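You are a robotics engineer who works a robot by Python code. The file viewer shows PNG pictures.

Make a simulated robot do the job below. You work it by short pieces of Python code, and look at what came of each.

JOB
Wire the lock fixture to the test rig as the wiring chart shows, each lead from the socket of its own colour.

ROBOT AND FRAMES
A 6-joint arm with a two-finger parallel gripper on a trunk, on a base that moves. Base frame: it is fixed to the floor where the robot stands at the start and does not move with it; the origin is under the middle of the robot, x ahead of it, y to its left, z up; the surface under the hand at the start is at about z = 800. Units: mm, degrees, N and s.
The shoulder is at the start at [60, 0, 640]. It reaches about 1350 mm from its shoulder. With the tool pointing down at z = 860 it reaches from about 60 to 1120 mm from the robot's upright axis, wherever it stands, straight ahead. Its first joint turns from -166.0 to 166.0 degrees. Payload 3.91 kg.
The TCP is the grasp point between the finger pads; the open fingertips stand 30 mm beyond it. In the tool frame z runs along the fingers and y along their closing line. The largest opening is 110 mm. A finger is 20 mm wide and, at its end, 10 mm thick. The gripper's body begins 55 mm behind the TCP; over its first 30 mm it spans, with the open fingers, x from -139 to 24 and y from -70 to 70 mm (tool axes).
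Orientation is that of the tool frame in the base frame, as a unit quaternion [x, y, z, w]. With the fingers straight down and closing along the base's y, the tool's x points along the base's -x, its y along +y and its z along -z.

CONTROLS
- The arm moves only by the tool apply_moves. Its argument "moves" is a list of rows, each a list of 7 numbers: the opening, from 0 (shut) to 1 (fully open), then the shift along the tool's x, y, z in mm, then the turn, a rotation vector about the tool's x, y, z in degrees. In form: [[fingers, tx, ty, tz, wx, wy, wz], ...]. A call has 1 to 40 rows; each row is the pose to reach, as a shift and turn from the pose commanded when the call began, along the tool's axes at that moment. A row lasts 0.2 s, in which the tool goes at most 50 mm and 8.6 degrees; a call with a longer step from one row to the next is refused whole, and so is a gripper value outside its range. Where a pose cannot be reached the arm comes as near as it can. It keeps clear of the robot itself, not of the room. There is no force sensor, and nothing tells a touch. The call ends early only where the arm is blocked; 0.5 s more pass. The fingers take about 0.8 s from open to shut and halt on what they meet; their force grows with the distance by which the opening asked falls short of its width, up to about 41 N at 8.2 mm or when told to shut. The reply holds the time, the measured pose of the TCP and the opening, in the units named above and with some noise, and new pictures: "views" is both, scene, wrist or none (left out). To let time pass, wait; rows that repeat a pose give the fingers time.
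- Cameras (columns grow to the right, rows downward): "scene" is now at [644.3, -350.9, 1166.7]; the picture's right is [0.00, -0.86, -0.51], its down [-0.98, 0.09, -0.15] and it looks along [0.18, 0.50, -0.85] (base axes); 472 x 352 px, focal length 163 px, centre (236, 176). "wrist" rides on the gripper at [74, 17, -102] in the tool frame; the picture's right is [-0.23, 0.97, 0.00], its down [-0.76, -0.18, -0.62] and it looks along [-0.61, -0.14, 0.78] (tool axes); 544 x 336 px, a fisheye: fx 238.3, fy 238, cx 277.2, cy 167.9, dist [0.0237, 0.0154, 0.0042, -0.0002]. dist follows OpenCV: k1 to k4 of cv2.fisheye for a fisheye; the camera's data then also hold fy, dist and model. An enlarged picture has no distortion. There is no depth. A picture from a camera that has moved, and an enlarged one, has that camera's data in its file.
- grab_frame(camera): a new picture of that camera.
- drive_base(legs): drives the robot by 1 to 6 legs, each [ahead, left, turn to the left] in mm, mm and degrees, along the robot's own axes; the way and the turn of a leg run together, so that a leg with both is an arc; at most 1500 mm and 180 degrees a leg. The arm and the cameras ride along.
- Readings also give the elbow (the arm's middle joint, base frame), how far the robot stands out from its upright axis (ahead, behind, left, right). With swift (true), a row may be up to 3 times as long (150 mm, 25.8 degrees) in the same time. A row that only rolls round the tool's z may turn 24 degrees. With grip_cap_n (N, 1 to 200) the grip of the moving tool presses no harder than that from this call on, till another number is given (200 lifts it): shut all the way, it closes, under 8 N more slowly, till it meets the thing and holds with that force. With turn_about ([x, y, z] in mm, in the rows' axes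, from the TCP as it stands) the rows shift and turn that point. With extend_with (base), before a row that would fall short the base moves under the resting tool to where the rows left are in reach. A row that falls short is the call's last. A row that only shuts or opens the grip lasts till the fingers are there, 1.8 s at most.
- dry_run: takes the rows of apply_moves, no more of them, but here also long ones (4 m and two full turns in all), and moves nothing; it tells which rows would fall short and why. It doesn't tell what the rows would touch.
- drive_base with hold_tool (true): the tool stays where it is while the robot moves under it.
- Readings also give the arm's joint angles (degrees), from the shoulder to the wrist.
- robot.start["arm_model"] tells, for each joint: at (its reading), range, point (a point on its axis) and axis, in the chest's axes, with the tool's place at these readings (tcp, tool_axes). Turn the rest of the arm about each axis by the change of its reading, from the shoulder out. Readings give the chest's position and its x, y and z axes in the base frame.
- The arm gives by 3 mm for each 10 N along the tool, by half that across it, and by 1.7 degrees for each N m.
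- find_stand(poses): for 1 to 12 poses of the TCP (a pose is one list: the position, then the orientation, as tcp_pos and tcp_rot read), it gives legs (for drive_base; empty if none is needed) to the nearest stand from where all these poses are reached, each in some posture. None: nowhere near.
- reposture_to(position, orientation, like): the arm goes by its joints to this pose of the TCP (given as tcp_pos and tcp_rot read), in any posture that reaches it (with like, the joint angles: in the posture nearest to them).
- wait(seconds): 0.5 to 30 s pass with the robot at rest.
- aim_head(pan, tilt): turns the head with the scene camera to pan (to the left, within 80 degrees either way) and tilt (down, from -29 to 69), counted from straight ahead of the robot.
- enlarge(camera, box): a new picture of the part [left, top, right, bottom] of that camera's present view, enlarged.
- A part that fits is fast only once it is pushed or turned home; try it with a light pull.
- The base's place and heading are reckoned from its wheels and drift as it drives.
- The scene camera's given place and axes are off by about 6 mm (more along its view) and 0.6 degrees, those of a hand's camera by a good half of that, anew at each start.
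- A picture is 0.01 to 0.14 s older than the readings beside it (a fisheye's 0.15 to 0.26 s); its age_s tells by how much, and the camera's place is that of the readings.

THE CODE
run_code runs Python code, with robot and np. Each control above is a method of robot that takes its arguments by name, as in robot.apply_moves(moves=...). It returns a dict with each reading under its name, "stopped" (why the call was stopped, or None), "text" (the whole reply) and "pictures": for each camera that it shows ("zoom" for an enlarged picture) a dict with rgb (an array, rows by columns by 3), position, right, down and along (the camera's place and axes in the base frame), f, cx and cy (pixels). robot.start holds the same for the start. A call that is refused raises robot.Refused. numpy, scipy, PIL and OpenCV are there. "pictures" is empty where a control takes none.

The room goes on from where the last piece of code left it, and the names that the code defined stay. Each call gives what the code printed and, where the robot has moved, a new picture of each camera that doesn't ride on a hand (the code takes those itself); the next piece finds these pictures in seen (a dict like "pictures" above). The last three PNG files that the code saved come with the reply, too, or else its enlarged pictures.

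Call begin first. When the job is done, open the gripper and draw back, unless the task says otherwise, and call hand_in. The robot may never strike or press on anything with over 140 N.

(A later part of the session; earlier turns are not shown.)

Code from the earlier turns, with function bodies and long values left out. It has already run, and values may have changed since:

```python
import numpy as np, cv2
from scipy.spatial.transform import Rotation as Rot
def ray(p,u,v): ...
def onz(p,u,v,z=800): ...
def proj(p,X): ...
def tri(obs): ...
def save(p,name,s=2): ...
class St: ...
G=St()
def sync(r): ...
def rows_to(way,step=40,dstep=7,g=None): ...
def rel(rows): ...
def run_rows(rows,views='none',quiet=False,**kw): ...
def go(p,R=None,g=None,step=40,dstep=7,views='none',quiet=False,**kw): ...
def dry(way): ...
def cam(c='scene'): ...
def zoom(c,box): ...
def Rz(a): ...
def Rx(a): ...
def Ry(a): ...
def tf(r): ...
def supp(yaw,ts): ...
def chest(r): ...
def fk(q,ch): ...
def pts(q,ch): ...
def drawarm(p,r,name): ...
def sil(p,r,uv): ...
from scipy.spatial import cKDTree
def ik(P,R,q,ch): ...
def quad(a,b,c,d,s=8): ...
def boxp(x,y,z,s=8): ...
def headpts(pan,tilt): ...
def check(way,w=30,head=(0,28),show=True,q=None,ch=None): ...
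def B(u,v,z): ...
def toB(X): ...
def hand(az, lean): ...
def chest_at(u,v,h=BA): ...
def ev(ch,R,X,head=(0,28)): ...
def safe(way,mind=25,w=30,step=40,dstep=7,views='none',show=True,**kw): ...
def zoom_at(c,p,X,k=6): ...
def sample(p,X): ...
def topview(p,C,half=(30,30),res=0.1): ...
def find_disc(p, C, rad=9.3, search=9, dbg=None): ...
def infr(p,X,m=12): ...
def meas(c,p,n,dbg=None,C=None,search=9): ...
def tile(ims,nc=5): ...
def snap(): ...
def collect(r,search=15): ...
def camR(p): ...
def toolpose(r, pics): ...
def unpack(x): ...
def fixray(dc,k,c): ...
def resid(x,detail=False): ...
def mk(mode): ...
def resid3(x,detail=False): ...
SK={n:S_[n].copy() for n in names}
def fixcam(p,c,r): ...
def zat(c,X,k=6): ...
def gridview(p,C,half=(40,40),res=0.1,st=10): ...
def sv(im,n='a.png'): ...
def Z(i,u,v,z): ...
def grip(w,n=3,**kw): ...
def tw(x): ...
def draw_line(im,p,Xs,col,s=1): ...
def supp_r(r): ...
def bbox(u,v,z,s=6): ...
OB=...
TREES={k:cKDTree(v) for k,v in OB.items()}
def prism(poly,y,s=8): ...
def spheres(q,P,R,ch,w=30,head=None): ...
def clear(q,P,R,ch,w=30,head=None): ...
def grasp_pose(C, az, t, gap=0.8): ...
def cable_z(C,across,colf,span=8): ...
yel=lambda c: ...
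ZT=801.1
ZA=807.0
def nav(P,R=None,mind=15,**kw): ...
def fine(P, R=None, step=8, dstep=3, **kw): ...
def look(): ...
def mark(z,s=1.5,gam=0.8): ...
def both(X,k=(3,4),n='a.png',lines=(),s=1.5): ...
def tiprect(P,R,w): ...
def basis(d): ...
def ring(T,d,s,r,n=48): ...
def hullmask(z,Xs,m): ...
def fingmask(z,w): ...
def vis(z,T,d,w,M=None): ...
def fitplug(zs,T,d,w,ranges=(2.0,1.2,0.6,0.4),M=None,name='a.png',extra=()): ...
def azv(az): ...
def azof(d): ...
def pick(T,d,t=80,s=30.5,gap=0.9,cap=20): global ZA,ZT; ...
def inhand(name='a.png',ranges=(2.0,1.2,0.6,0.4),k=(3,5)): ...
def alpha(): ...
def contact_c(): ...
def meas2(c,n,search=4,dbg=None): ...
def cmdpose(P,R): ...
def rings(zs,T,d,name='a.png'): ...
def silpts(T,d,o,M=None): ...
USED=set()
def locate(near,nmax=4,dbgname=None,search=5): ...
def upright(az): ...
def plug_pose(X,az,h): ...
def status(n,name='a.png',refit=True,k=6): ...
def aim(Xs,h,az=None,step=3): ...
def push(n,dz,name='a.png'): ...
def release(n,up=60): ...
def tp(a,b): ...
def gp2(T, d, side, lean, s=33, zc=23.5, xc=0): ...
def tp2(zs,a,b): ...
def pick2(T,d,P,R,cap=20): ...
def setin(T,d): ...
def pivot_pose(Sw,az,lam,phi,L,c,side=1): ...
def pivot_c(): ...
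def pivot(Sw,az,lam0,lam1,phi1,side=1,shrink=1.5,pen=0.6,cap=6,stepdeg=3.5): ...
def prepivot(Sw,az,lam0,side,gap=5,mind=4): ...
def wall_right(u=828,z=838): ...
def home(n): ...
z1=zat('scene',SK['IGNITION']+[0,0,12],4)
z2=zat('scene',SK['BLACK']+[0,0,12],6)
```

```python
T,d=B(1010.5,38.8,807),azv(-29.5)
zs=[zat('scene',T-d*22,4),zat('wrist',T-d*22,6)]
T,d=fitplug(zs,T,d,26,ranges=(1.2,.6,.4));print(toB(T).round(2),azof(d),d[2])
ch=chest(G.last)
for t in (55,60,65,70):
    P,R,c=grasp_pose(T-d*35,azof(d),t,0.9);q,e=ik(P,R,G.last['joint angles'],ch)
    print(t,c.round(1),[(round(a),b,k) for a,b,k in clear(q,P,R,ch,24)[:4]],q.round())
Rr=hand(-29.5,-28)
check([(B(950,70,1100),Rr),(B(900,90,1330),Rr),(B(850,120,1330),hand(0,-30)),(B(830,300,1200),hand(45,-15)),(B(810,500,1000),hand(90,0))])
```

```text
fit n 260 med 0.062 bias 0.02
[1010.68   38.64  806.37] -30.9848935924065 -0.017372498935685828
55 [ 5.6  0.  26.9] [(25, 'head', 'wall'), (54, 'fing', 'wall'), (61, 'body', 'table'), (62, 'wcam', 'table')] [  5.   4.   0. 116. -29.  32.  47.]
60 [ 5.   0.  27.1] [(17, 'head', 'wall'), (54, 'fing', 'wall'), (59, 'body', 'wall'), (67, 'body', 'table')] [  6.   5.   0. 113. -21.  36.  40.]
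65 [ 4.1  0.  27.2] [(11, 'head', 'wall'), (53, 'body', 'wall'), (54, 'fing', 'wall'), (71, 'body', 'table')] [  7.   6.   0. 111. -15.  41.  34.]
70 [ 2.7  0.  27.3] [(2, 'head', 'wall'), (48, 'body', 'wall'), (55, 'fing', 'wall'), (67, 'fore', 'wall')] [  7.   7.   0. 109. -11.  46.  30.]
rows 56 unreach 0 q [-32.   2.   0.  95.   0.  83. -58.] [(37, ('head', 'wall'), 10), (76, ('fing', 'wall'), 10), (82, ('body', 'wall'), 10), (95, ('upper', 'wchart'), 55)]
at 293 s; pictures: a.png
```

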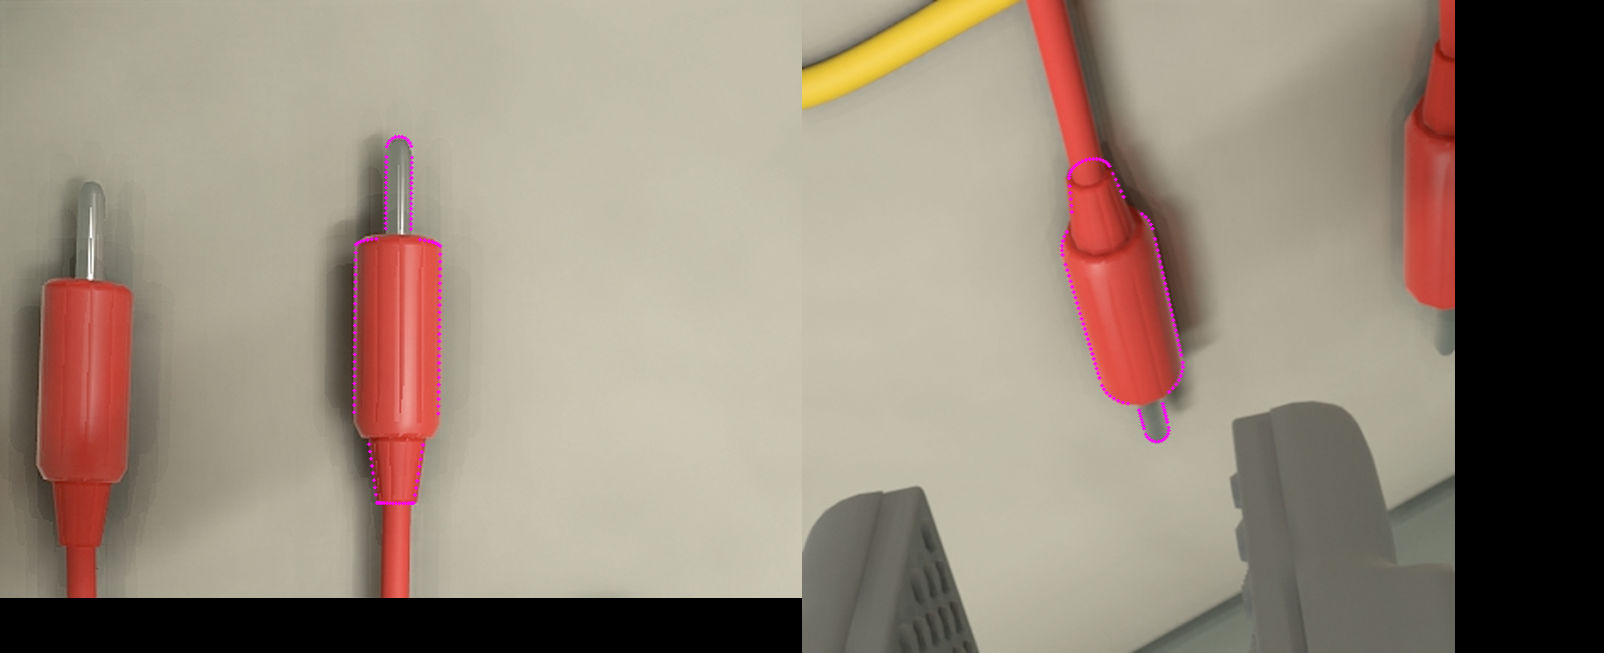

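```python
P,R,c=grasp_pose(T-d*35.5,azof(d),65,0.3)
nav(P-R.apply([0,0,25]),R,step=12,mind=10)
look();zs=[zat('scene',T-d*22,3.5),zat('wrist',T-d*22,5)]
T,d=fitplug(zs,T,d,26,name='b.png');print(toB(T).round(2),azof(d),d[2])
def pick(T,d,t=80,s=35.5,gap=0.4,cap=20):
    global ZA,ZT
    za,zt=ZA,ZT;C=T-d*s;ZA=C[2];ZT=C[2]-5.9
    P,R,c=grasp_pose(C,azof(d),t,gap);ZA,ZT=za,zt
    pick2(T,d,P,R,cap)
pick(T,d,65,35.5,0.3)
print(G.Tt,G.dt)
go(G.pos+B(-8,5,40),step=8)
inhand(ranges=(1.5,0.8,0.4));print(contact_c())
```

```text
rows 3 unreach 0 q [  6.   4.   0. 111. -15.  43.  34.] [(19, ('head', 'wall'), 2), (63, ('body', 'wall'), 2), (64, ('fing', 'wall'), 2), (84, ('wcam', 'parts'), 2)]
tcp [965.3, -37.3, 855.6] err [-0.3  0.6  0.1] 0.49 w 25.6 j [6.0, 3.6, 0.0, 110.8, -14.8, 43.6, 33.5]
fit n 234 med 0.045 bias 0.02
[1009.97   38.59  806.89] -31.116199479983116 -0.01640538689626059
tcp [972.9, -45.7, 832.6] err [-0.9 -1.  -0.6] 0.47 w 25.6 j [6.3, 5.1, 0.0, 111.6, -16.1, 41.0, 35.1]
grip 10.5 None
[-2.85488318e+01  3.64059588e-14  4.24392968e+01] [-8.99252602e-01  4.99979459e-18  4.37429717e-01]
tcp [964.6, -38.0, 874.1] err [-1.8  0.9  0.9] 0.21 w 10.5 j [6.0, 3.0, 0.0, 109.6, -14.7, 45.1, 34.1]
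fit n 102 med 0.056 bias -0.02
tip in tool [-28.55  -0.1   41.49] dir [-0.904 -0.007  0.428] alpha 64.7 w 10.5 tip bench [1000.3   43.8  848.7]
(array([ 1.94996683,  0.1448365 , 27.04952328]), np.float64(33.74999999999994), np.float64(12.299999999999955))
at 301 s; pictures: scene, b.png, a.png
```

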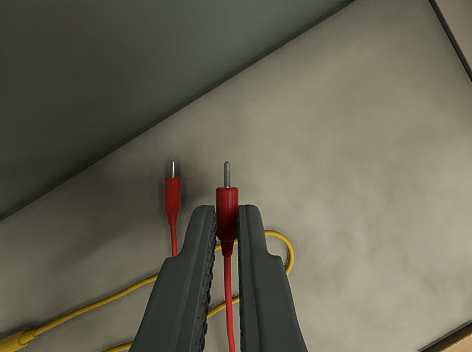

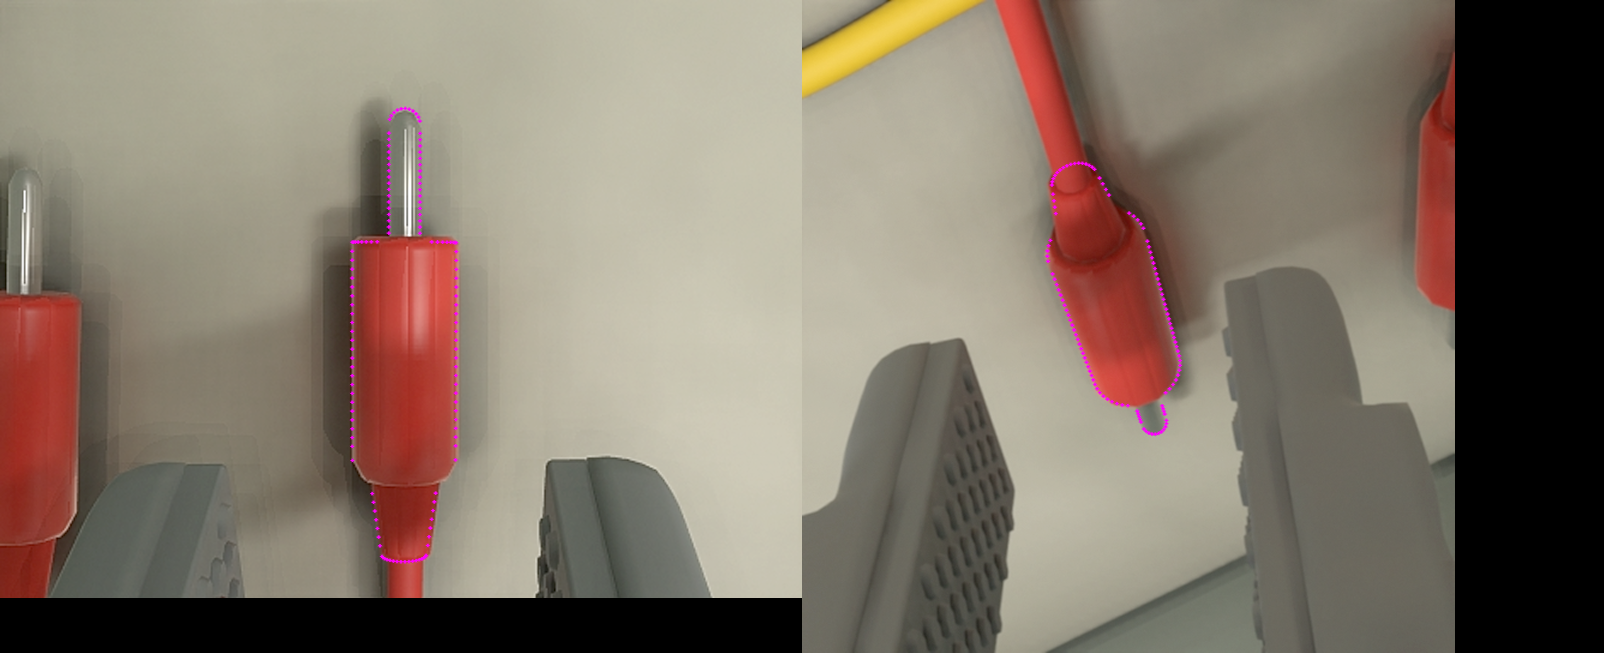

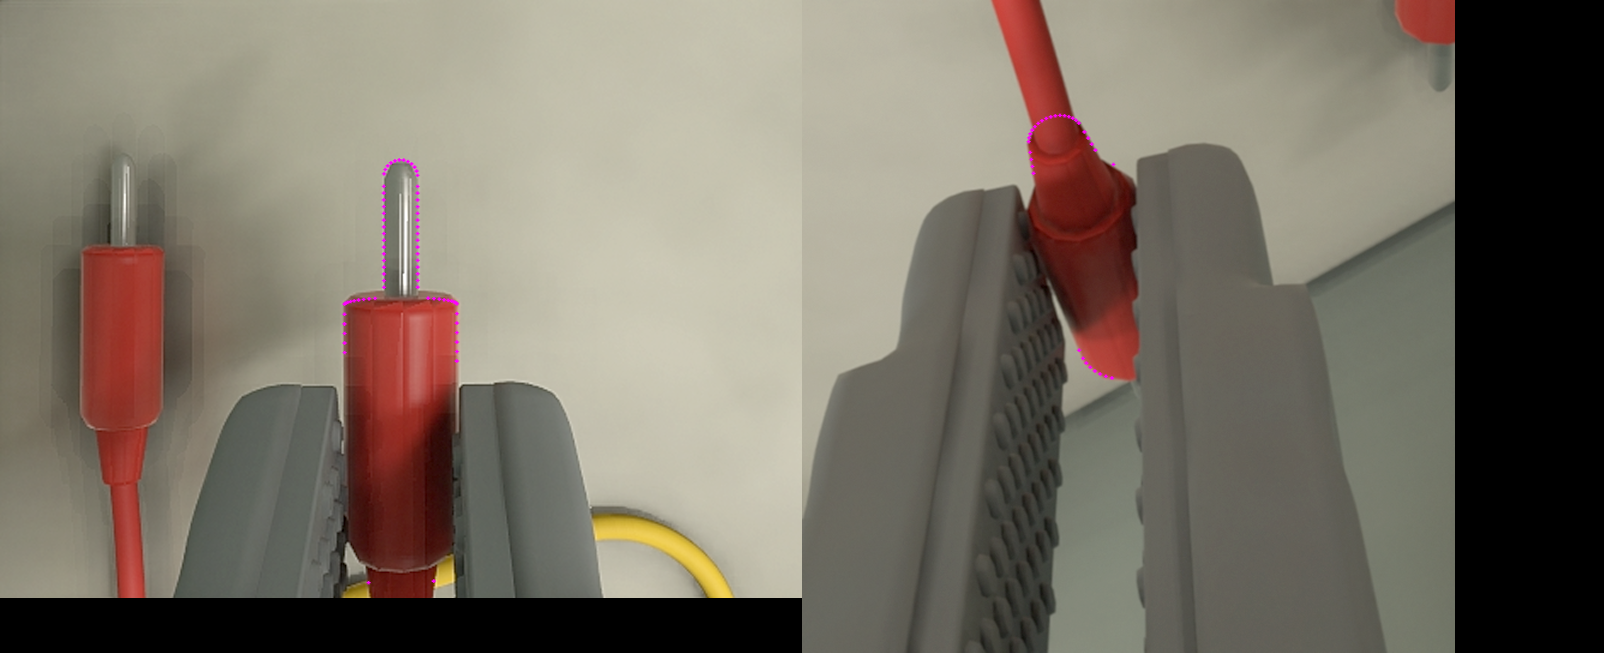

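```python
Rr=G.R
nav(B(960,62,1080),Rr,step=12,mind=12);look();i1=G.S['rgb'];j1=G.W['rgb']
nav(B(945,75,1230),Rr,step=12);look();i2=G.S['rgb'];j2=G.W['rgb']
nav(B(930,85,1330),Rr,step=10);robot.wait(seconds=1.0);look()
up=lambda i,s=1.7:cv2.resize(i,None,fx=s,fy=s,interpolation=cv2.INTER_CUBIC)
sv(tile([up(i1),up(j1,1.5),up(i2),up(j2,1.5)],2),'a.png');sv(tile([up(G.S['rgb']),up(G.W['rgb'],1.5)],2),'b.png')
```

```text
rows 11 unreach 0 q [  7.   0.   0.  91. -11.  66.  28.] [(19, ('head', 'wall'), 0), (63, ('body', 'wall'), 0), (70, ('fing', 'wall'), 0), (92, ('fore', 'wall'), 0)]
tcp [960.5, -42.9, 1080.8] err [-0.6 -0.9  0.8] 0.18 w 10.5 j [6.5, 0.2, 0.0, 90.9, -11.1, 66.1, 27.7]
rows 8 unreach 0 q [  5.   2.   0.  73. -11.  82.  26.] [(26, ('head', 'wall'), 0), (69, ('body', 'wall'), 0), (76, ('fing', 'wall'), 0), (98, ('fore', 'wall'), 0)]
tcp [947.5, -26.5, 1229.5] err [-0.1  1.  -0.5] 0.18 w 10.5 j [5.3, 1.6, 0.0, 73.3, -10.8, 82.1, 25.8]
rows 6 unreach 0 q [  5.   5.   0.  57. -11.  94.  24.] [(41, ('head', 'wall'), 0), (85, ('body', 'wall'), 0), (88, ('upper', 'wchart'), 5), (92, ('fing', 'wall'), 0)]
tcp [933.1, -15.3, 1328.2] err [-0.6  0.6 -1.8] 0.18 w 10.5 j [4.5, 4.9, 0.0, 57.9, -11.0, 94.2, 24.2]
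at 314 s; pictures: scene, a.png, b.png
```

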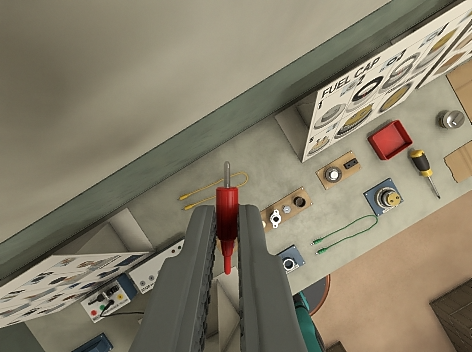

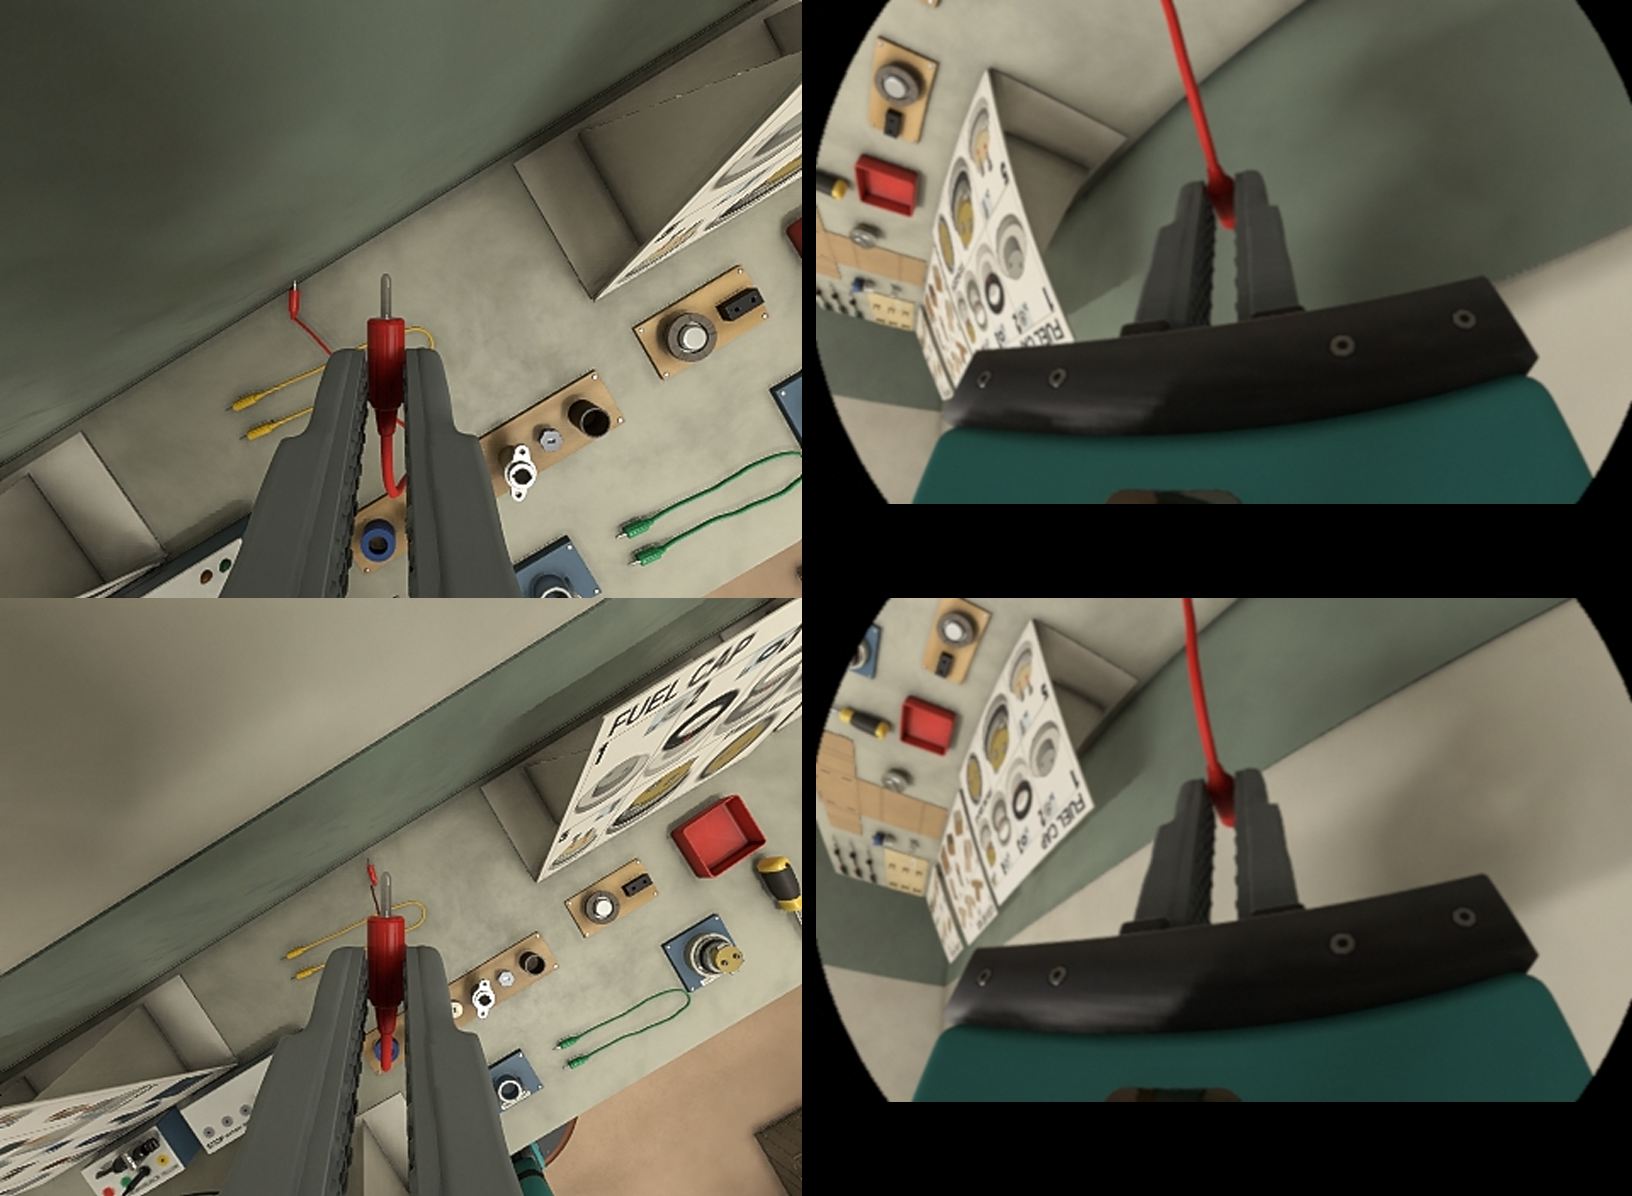

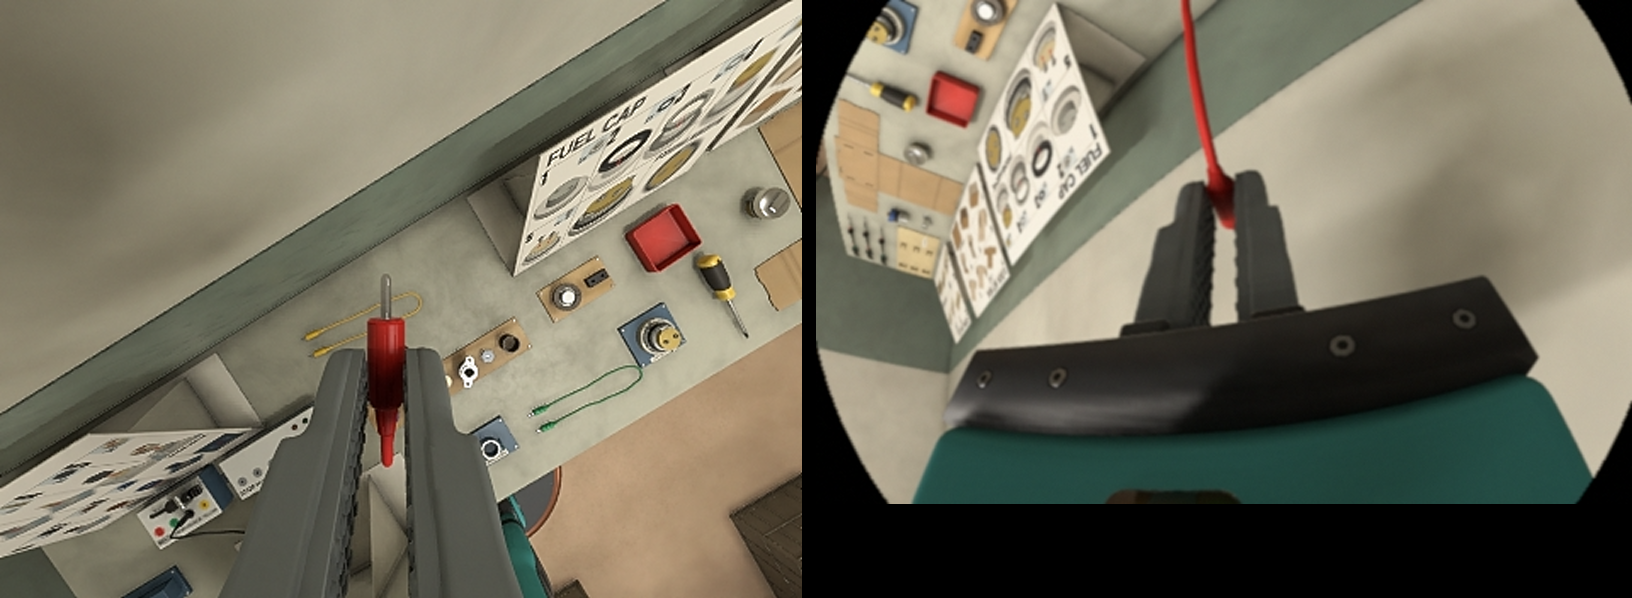

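```python
nav(B(880,85,1330),hand(0,-12),step=6,dstep=2);robot.wait(seconds=2.0);look()
z=zat('scene',B(880,85,850),3);zw=cam('wrist')
sv(tile([up(G.S['rgb']),mark(z,1.7)],2),'a.png');save(G.W,'b.png',1.5)
```

```text
rows 7 unreach 0 q [  9.   5.   0.  56.   2. 107.  -8.] [(59, ('head', 'wall'), 0), (89, ('upper', 'wchart'), 0), (106, ('body', 'wall'), 0), (112, ('fing', 'wall'), 0)]
tcp [883.4, -10.0, 1329.8] err [-0.6  0.5 -0.2] 0.28 w 10.5 j [9.3, 4.6, 0.0, 56.4, 2.2, 106.9, -8.3]
at 325 s; pictures: scene, a.png, b.png
```

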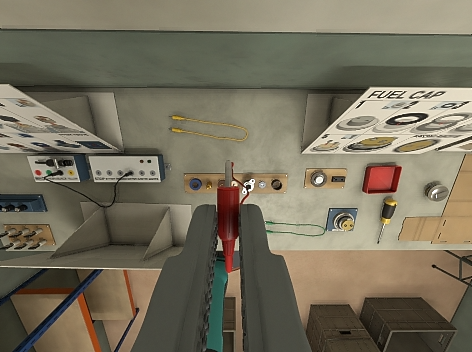

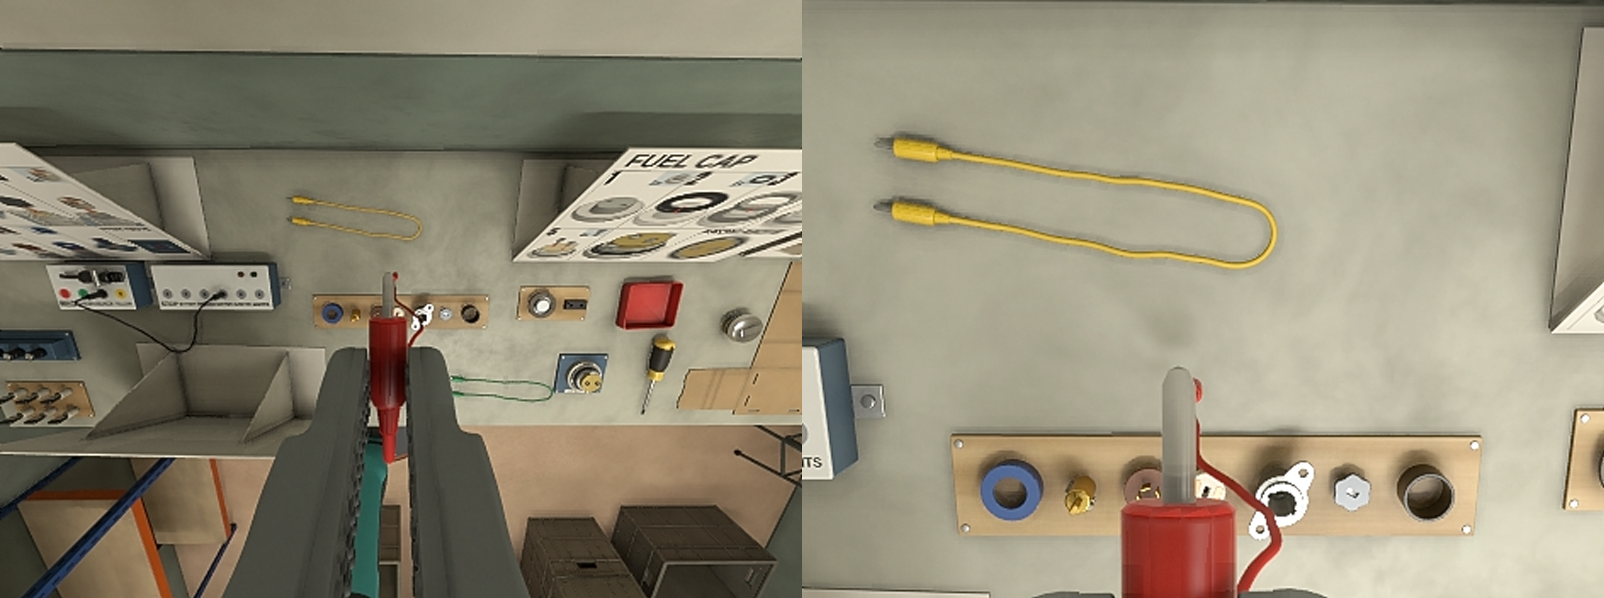

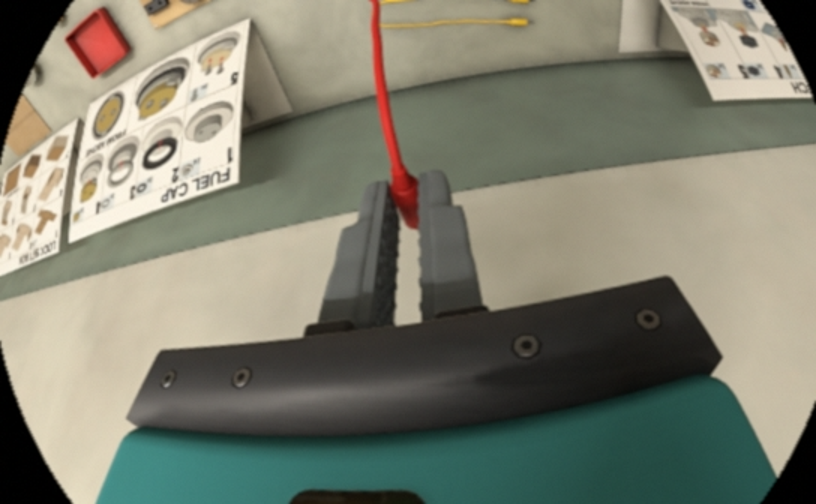

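```python
nav(B(852,100,1330),Rot.from_rotvec(B(0,1,0)*-12,degrees=True)*hand(90,0),step=4,dstep=3);robot.wait(seconds=2.0);look();i1=G.S['rgb']
R9=Rot.from_rotvec(B(0,1,0)*-8,degrees=True)*hand(90,0)
safe([(B(855,115,1290),R9),(B(855,170,1260),R9),(B(850,270,1210),hand(90,0))],step=7,w=12);look();i2=G.S['rgb']
safe([(B(840,400,1120),hand(90,0)),(B(820,510,1010),hand(90,0)),(B(800,555,940),hand(90,0))],step=9,w=12);look()
sv(tile([up(i1),up(i2),up(G.S['rgb']),up(G.W['rgb'],1.5)],2),'a.png')
```

```text
rows 18 unreach 0 q [  8.   2.   0.  60.   2. 106. -97.] [(91, ('upper', 'wchart'), 0), (92, ('head', 'wall'), 1), (124, ('fore', 'fchart'), 0), (124, ('fore', 'fix'), 0)]
tcp [856.5, 8.4, 1330.4] err [-1.3  1.   0.4] 0.25 w 10.5 j [8.2, 1.4, 0.0, 60.2, 2.0, 106.3, -97.3]
rows 13 unreach 0 q [-10.   1.   0.  75.   0. 105. -80.] [(99, ('upper', 'wchart'), 0), (124, ('fore', 'fchart'), 0), (124, ('fore', 'fix'), 0), (124, ('fore', 'gus'), 0)]
tcp [872.9, 177.2, 1210.7] err [-1.3  0.6  0.7] 0.12 w 10.5 j [-9.9, 0.2, 0.0, 75.0, -0.1, 104.7, -79.9]
rows 21 unreach 0 q [-37.   5.   0.  99.   0.  77. -53.] [(56, ('fing', 'fix'), 20), (64, ('fing', 'rig'), 20), (76, ('fore', 'wchart'), 20), (87, ('upper', 'wchart'), 20)]
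tcp [852.2, 465.7, 940.3] err [-3.1  0.3  0.3] 0.12 w 10.5 j [-36.8, 4.3, 0.0, 98.8, -0.2, 76.7, -52.9]
at 352 s; pictures: scene, a.png
```

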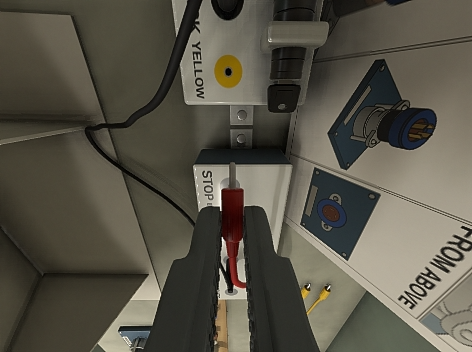

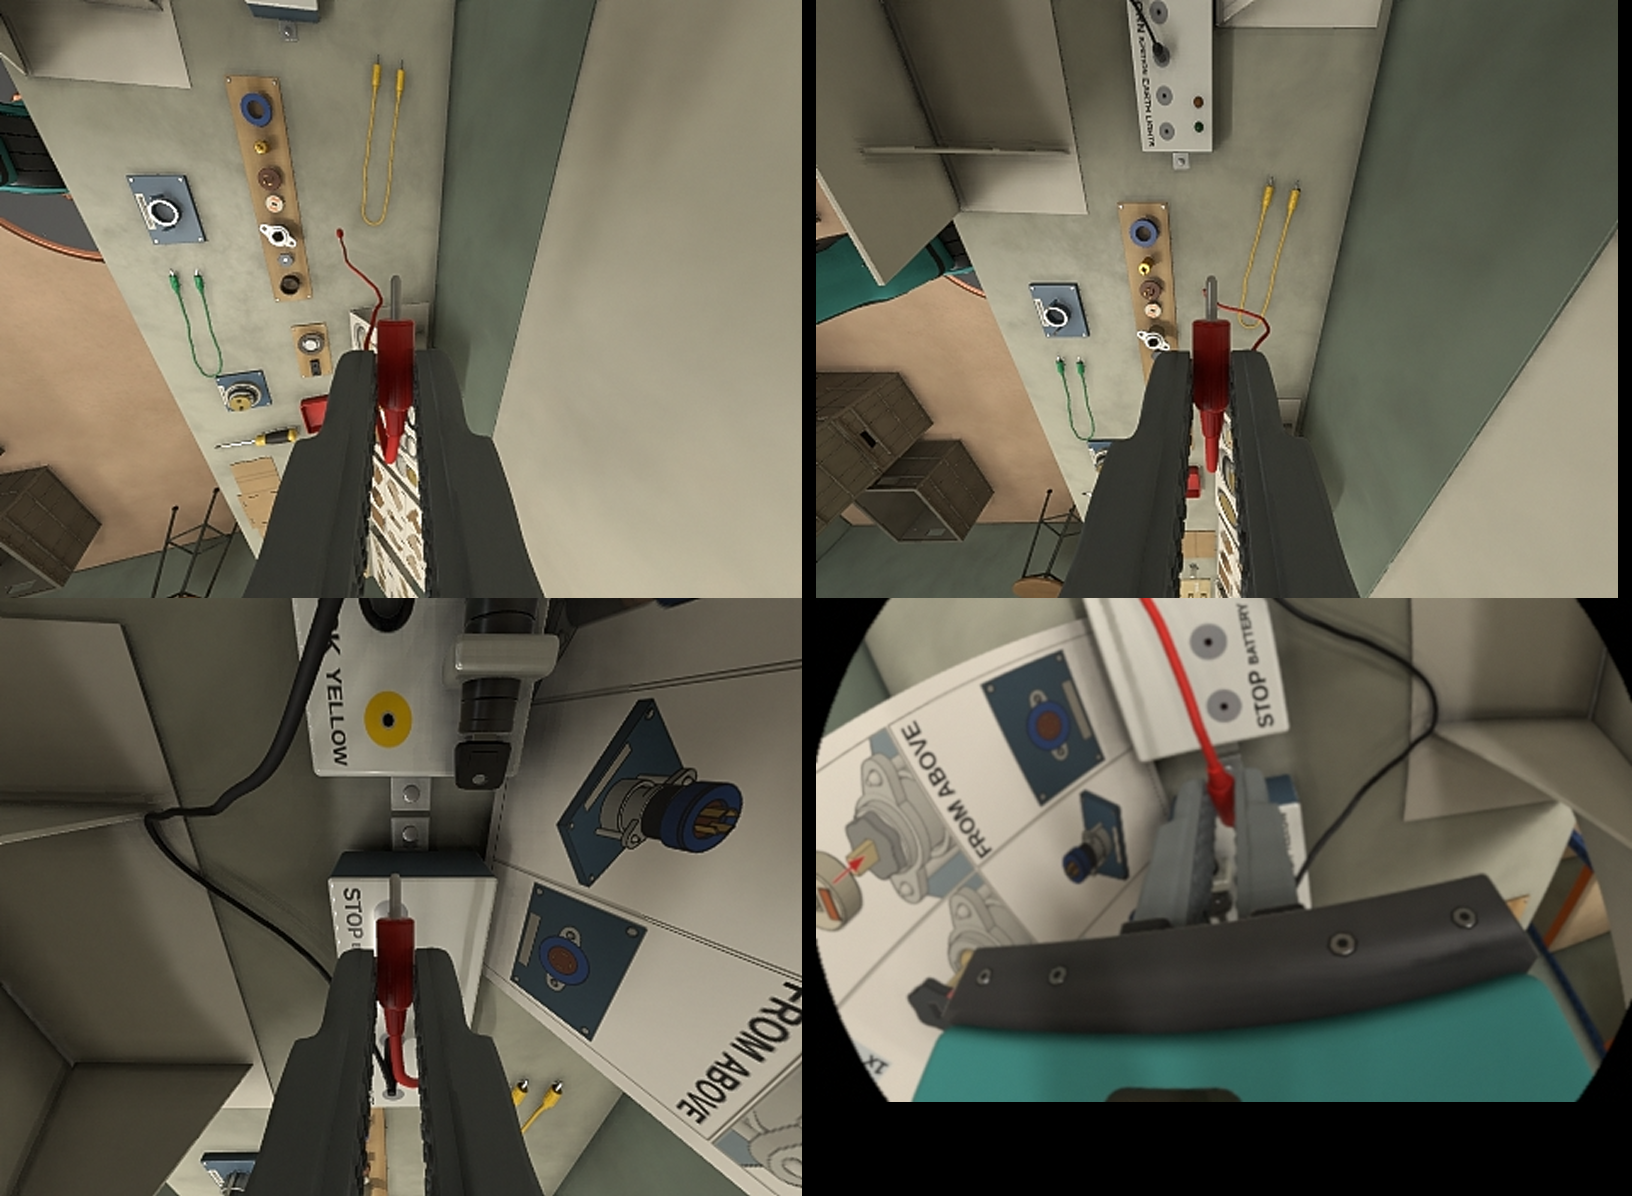

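```python
def wall_fix(u=793,z=838.5):
    return SK['YELLOW']+G.off+B(u-796.2,-22-1.75,z-846.1)
G.off=np.zeros(3)
P,R=prepivot(wall_fix(),90,0,1,gap=5)
nav(P+[0,0,22],R,step=10,mind=5)
inhand(name=None,ranges=(1.0,0.6,0.4));locate('YELLOW')
P,R=prepivot(wall_fix(),90,0,1,gap=4)
check([(P,R)],w=11);fine(P,R,step=6)
look();locate('YELLOW');Sw=wall_fix();print(toB(Sw),toB(tw(G.Tt)),pivot_c())
pivot(Sw,90,0,0,28,side=1,shrink=0.8)
inhand(ranges=(2,1.2,0.6,0.4));print(contact_c());rings(G.zs,tw(G.Tt),G.Rm.apply(G.dt),'b.png')
```

```text
rows 3 unreach 0 q [-38.   6.   0. 101.   0.  73. -52.] [(25, ('fing', 'rig'), 2), (31, ('fing', 'fix'), 2), (50, ('fore', 'wchart'), 2), (55, ('head', 'plugs'), 2)]
tcp [849.2, 482.7, 900.5] err [-1.   0.3 -0.7] 0.17 w 10.5 j [-38.3, 5.5, 0.0, 101.7, -0.2, 72.8, -51.4]
fit n 100 med 0.059 bias 0.02
tip in tool [-2.954e+01 -3.000e-02  4.047e+01] dir [-0.922 -0.001  0.387] alpha 67.2 w 10.5 tip bench [792.2 601.2 859.9]
locate [('YELLOW', 's', 120, 9.63), ('HORN', 's', 70, 9.6), ('STOP', 'w', 97, 9.6)] off [0.51 0.62 0.23] [ 0.   -0.    0.06] sd [0.06 0.06 0.45] rms 0.06
rows 2 unreach 0 q [-38.   6.   0. 103.   0.  70. -52.] [(5, ('fing', 'rig'), 1), (23, ('fing', 'fix'), 1), (33, ('head', 'plugs'), 1), (35, ('head', 'fix'), 1)]
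tcp [850.6, 483.0, 879.6] err [-1.1  0.4  0.2] 0.24 w 10.5 j [-38.3, 6.1, 0.0, 103.2, -0.1, 70.6, -51.4]
locate [('YELLOW', 's', 120, 9.66), ('BATTERY', 's', 75, 9.64), ('HORN', 's', 79, 9.66), ('STOP', 'w', 103, 9.61), ('BATTERY', 'w', 96, 9.63)] off [0.07 0.27 0.53] [-0.02  0.    0.08] sd [0.05 0.06 0.37] rms 0.11
[793.06381168 603.65591957 839.02331328] [793.52759988 601.524793   838.98629252] (array([4.48488656e+00, 2.32818969e-02, 2.61937384e+01]), np.float64(36.89999999999992))
grip 10.5 None
tcp [851.0, 501.4, 895.8] err [-2.5 -1.4  0.9] 0.12 w 11.4 j [-39.6, 6.8, 0.0, 100.6, 0.1, 72.4, -50.1]
fit n 106 med 0.054 bias 0.02
tip in tool [-14.06   0.42  56.71] dir [-0.529  0.006  0.849] alpha 31.9 w 11.3 tip bench [791.4 604.6 839.1]
(array([ 4.92332271,  0.19798108, 26.23940342]), np.float64(35.899999999999935), np.float64(7.999999999999972))
at 360 s; pictures: scene, a.png, b.png
```

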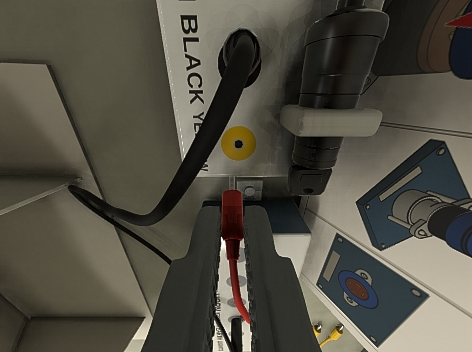

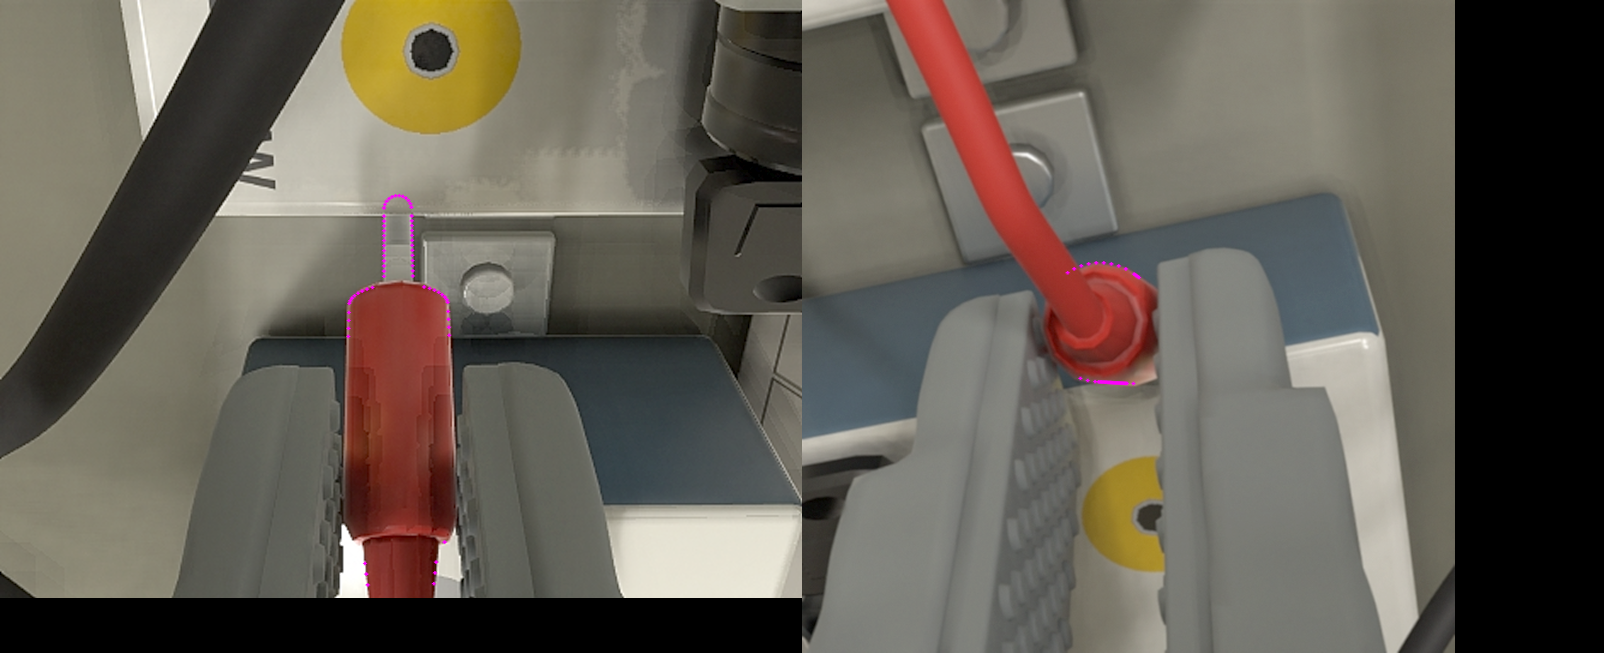

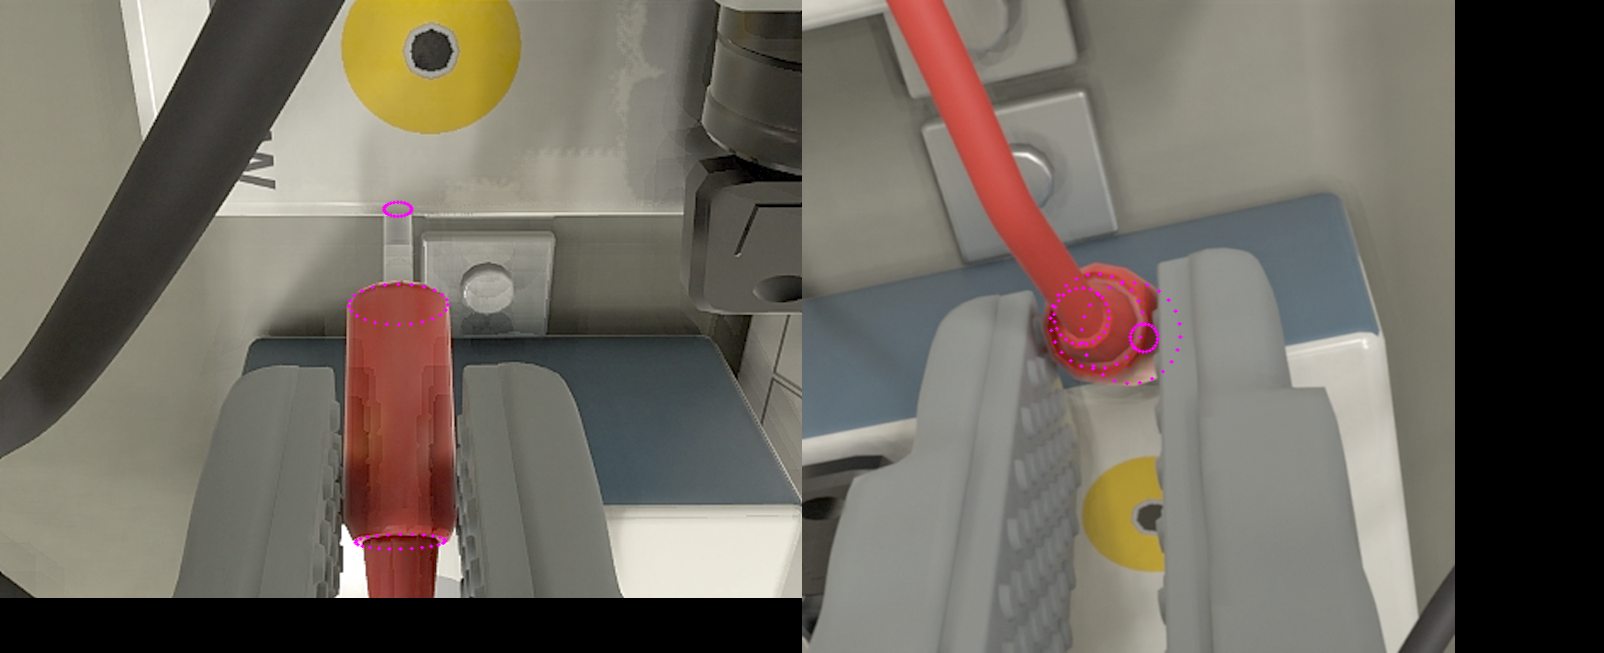

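```python
Sw=tw(G.Tt-G.dt*1.75)
pivot(Sw,90,0,0,0,side=1,shrink=0.5,pen=0.2)
go(G.pos-azv(90)*10+[0,0,22],step=5)
inhand(name='b.png',ranges=(2.5,1.5,0.8,0.4));print(contact_c())
def seat(X,az,depth=5):
    P,R=plug_pose(X,az,8);nav(P,R,step=8,mind=5);look();locate('STOP');X=np.array(X)+G.off
    P=X-G.Rm.apply(G.Tt);grip(0,2,grip_cap_n=5)
    run_rows(rows_to([cmdpose(P+[0,0,1],G.Rm),cmdpose(P-[0,0,depth+2.0],G.Rm)],1.5))
    go(G.pos+[0,0,depth+22],step=6);grip(0,3,grip_cap_n=200)
    G.Tt=G.Tt-G.dt*depth
    inhand(ranges=(3,2,1.2,0.6,0.4));print(contact_c())
```

```text
grip 11.3 None
tcp [853.9, 521.8, 899.6] err [-1.4 -0.1 -0.1] 0.21 w 11.3 j [-40.8, 7.9, 0.0, 98.9, 0.2, 73.0, -48.9]
tcp [852.2, 512.9, 921.0] err [-2.   0.9 -0.7] 0.37 w 11.3 j [-40.2, 6.8, 0.0, 97.8, 0.3, 75.0, -49.5]
fit n 120 med 0.062 bias 0.02
tip in tool [ 6.73  0.29 62.08] dir [0.03  0.003 1.   ] alpha -1.7 w 11.3 tip bench [791.5 595.9 859. ]
(array([ 5.64339592,  0.19648596, 25.95084459]), np.float64(36.14999999999992), np.float64(7.499999999999972))
at 366 s; pictures: scene, b.png
```

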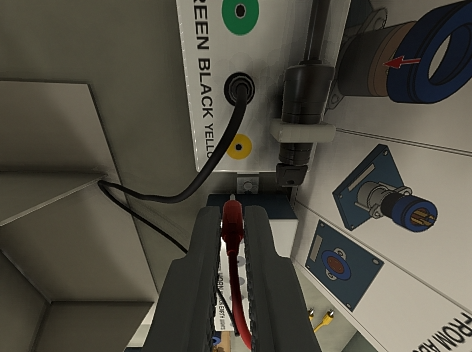

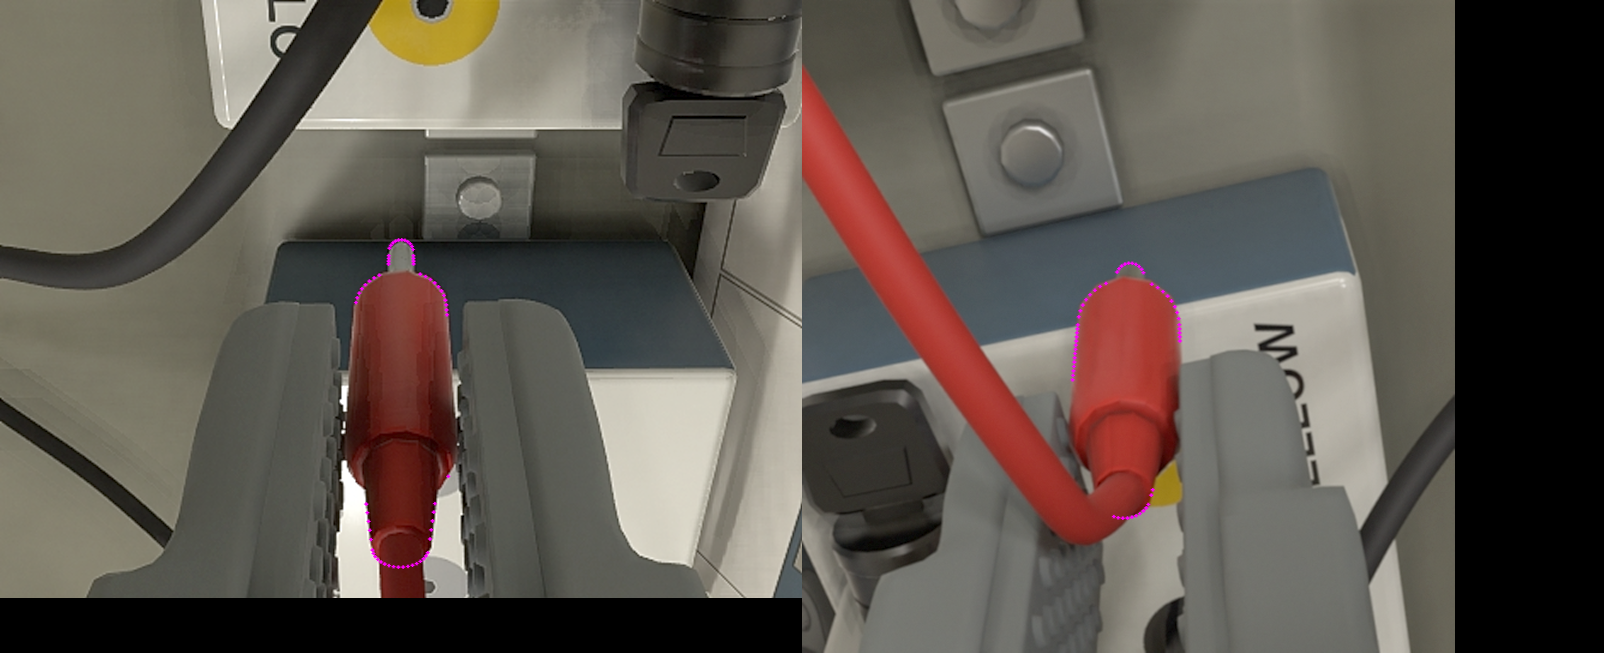

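```python
seat(B(816,520,846.05),90,5)
```

```text
rows 4 unreach 0 q [-33.   4.   0. 102.   2.  73. -57.] [(24, ('fing', 'fix'), 0), (40, ('fing', 'rig'), 3), (64, ('fore', 'wchart'), 0), (65, ('fing', 'plugs'), 0)]
tcp [867.2, 434.2, 916.1] err [-0.8  0.5 -0.2] 0.13 w 11.3 j [-33.3, 4.0, 0.0, 101.7, 1.3, 73.0, -56.8]
locate [('STOP', 's', 120, 9.59), ('STOP', 'w', 98, 9.59), ('BATTERY', 'w', 120, 9.59), ('HORN', 'w', 120, 9.59)] off [-0.32  0.42  0.51] [-0.01  0.   -0.1 ] sd [0.06 0.05 0.14] rms 0.16
grip 11.3 None
tcp [867.4, 434.5, 907.0] err [-1.1  0.9  5. ] 0.17 w 11.5 j [-33.2, 4.3, 0.0, 102.6, 1.4, 71.8, -56.9]
tcp [866.4, 436.0, 928.4] err [-2.1  2.4 -0.6] 0.17 w 11.5 j [-33.3, 3.8, 0.0, 100.7, 1.4, 74.2, -56.9]
grip 10.6 None
fit n 105 med 0.058 bias -0.02
tip in tool [ 6.96  0.52 58.71] dir [0.037 0.01  0.999] alpha -2.1 w 10.6 tip bench [815.4 520.3 870.5]
(array([ 5.69529904,  0.18986297, 24.23461014]), np.float64(34.499999999999936), np.float64(10.799999999999962))
at 374 s; pictures: scene, a.png
```

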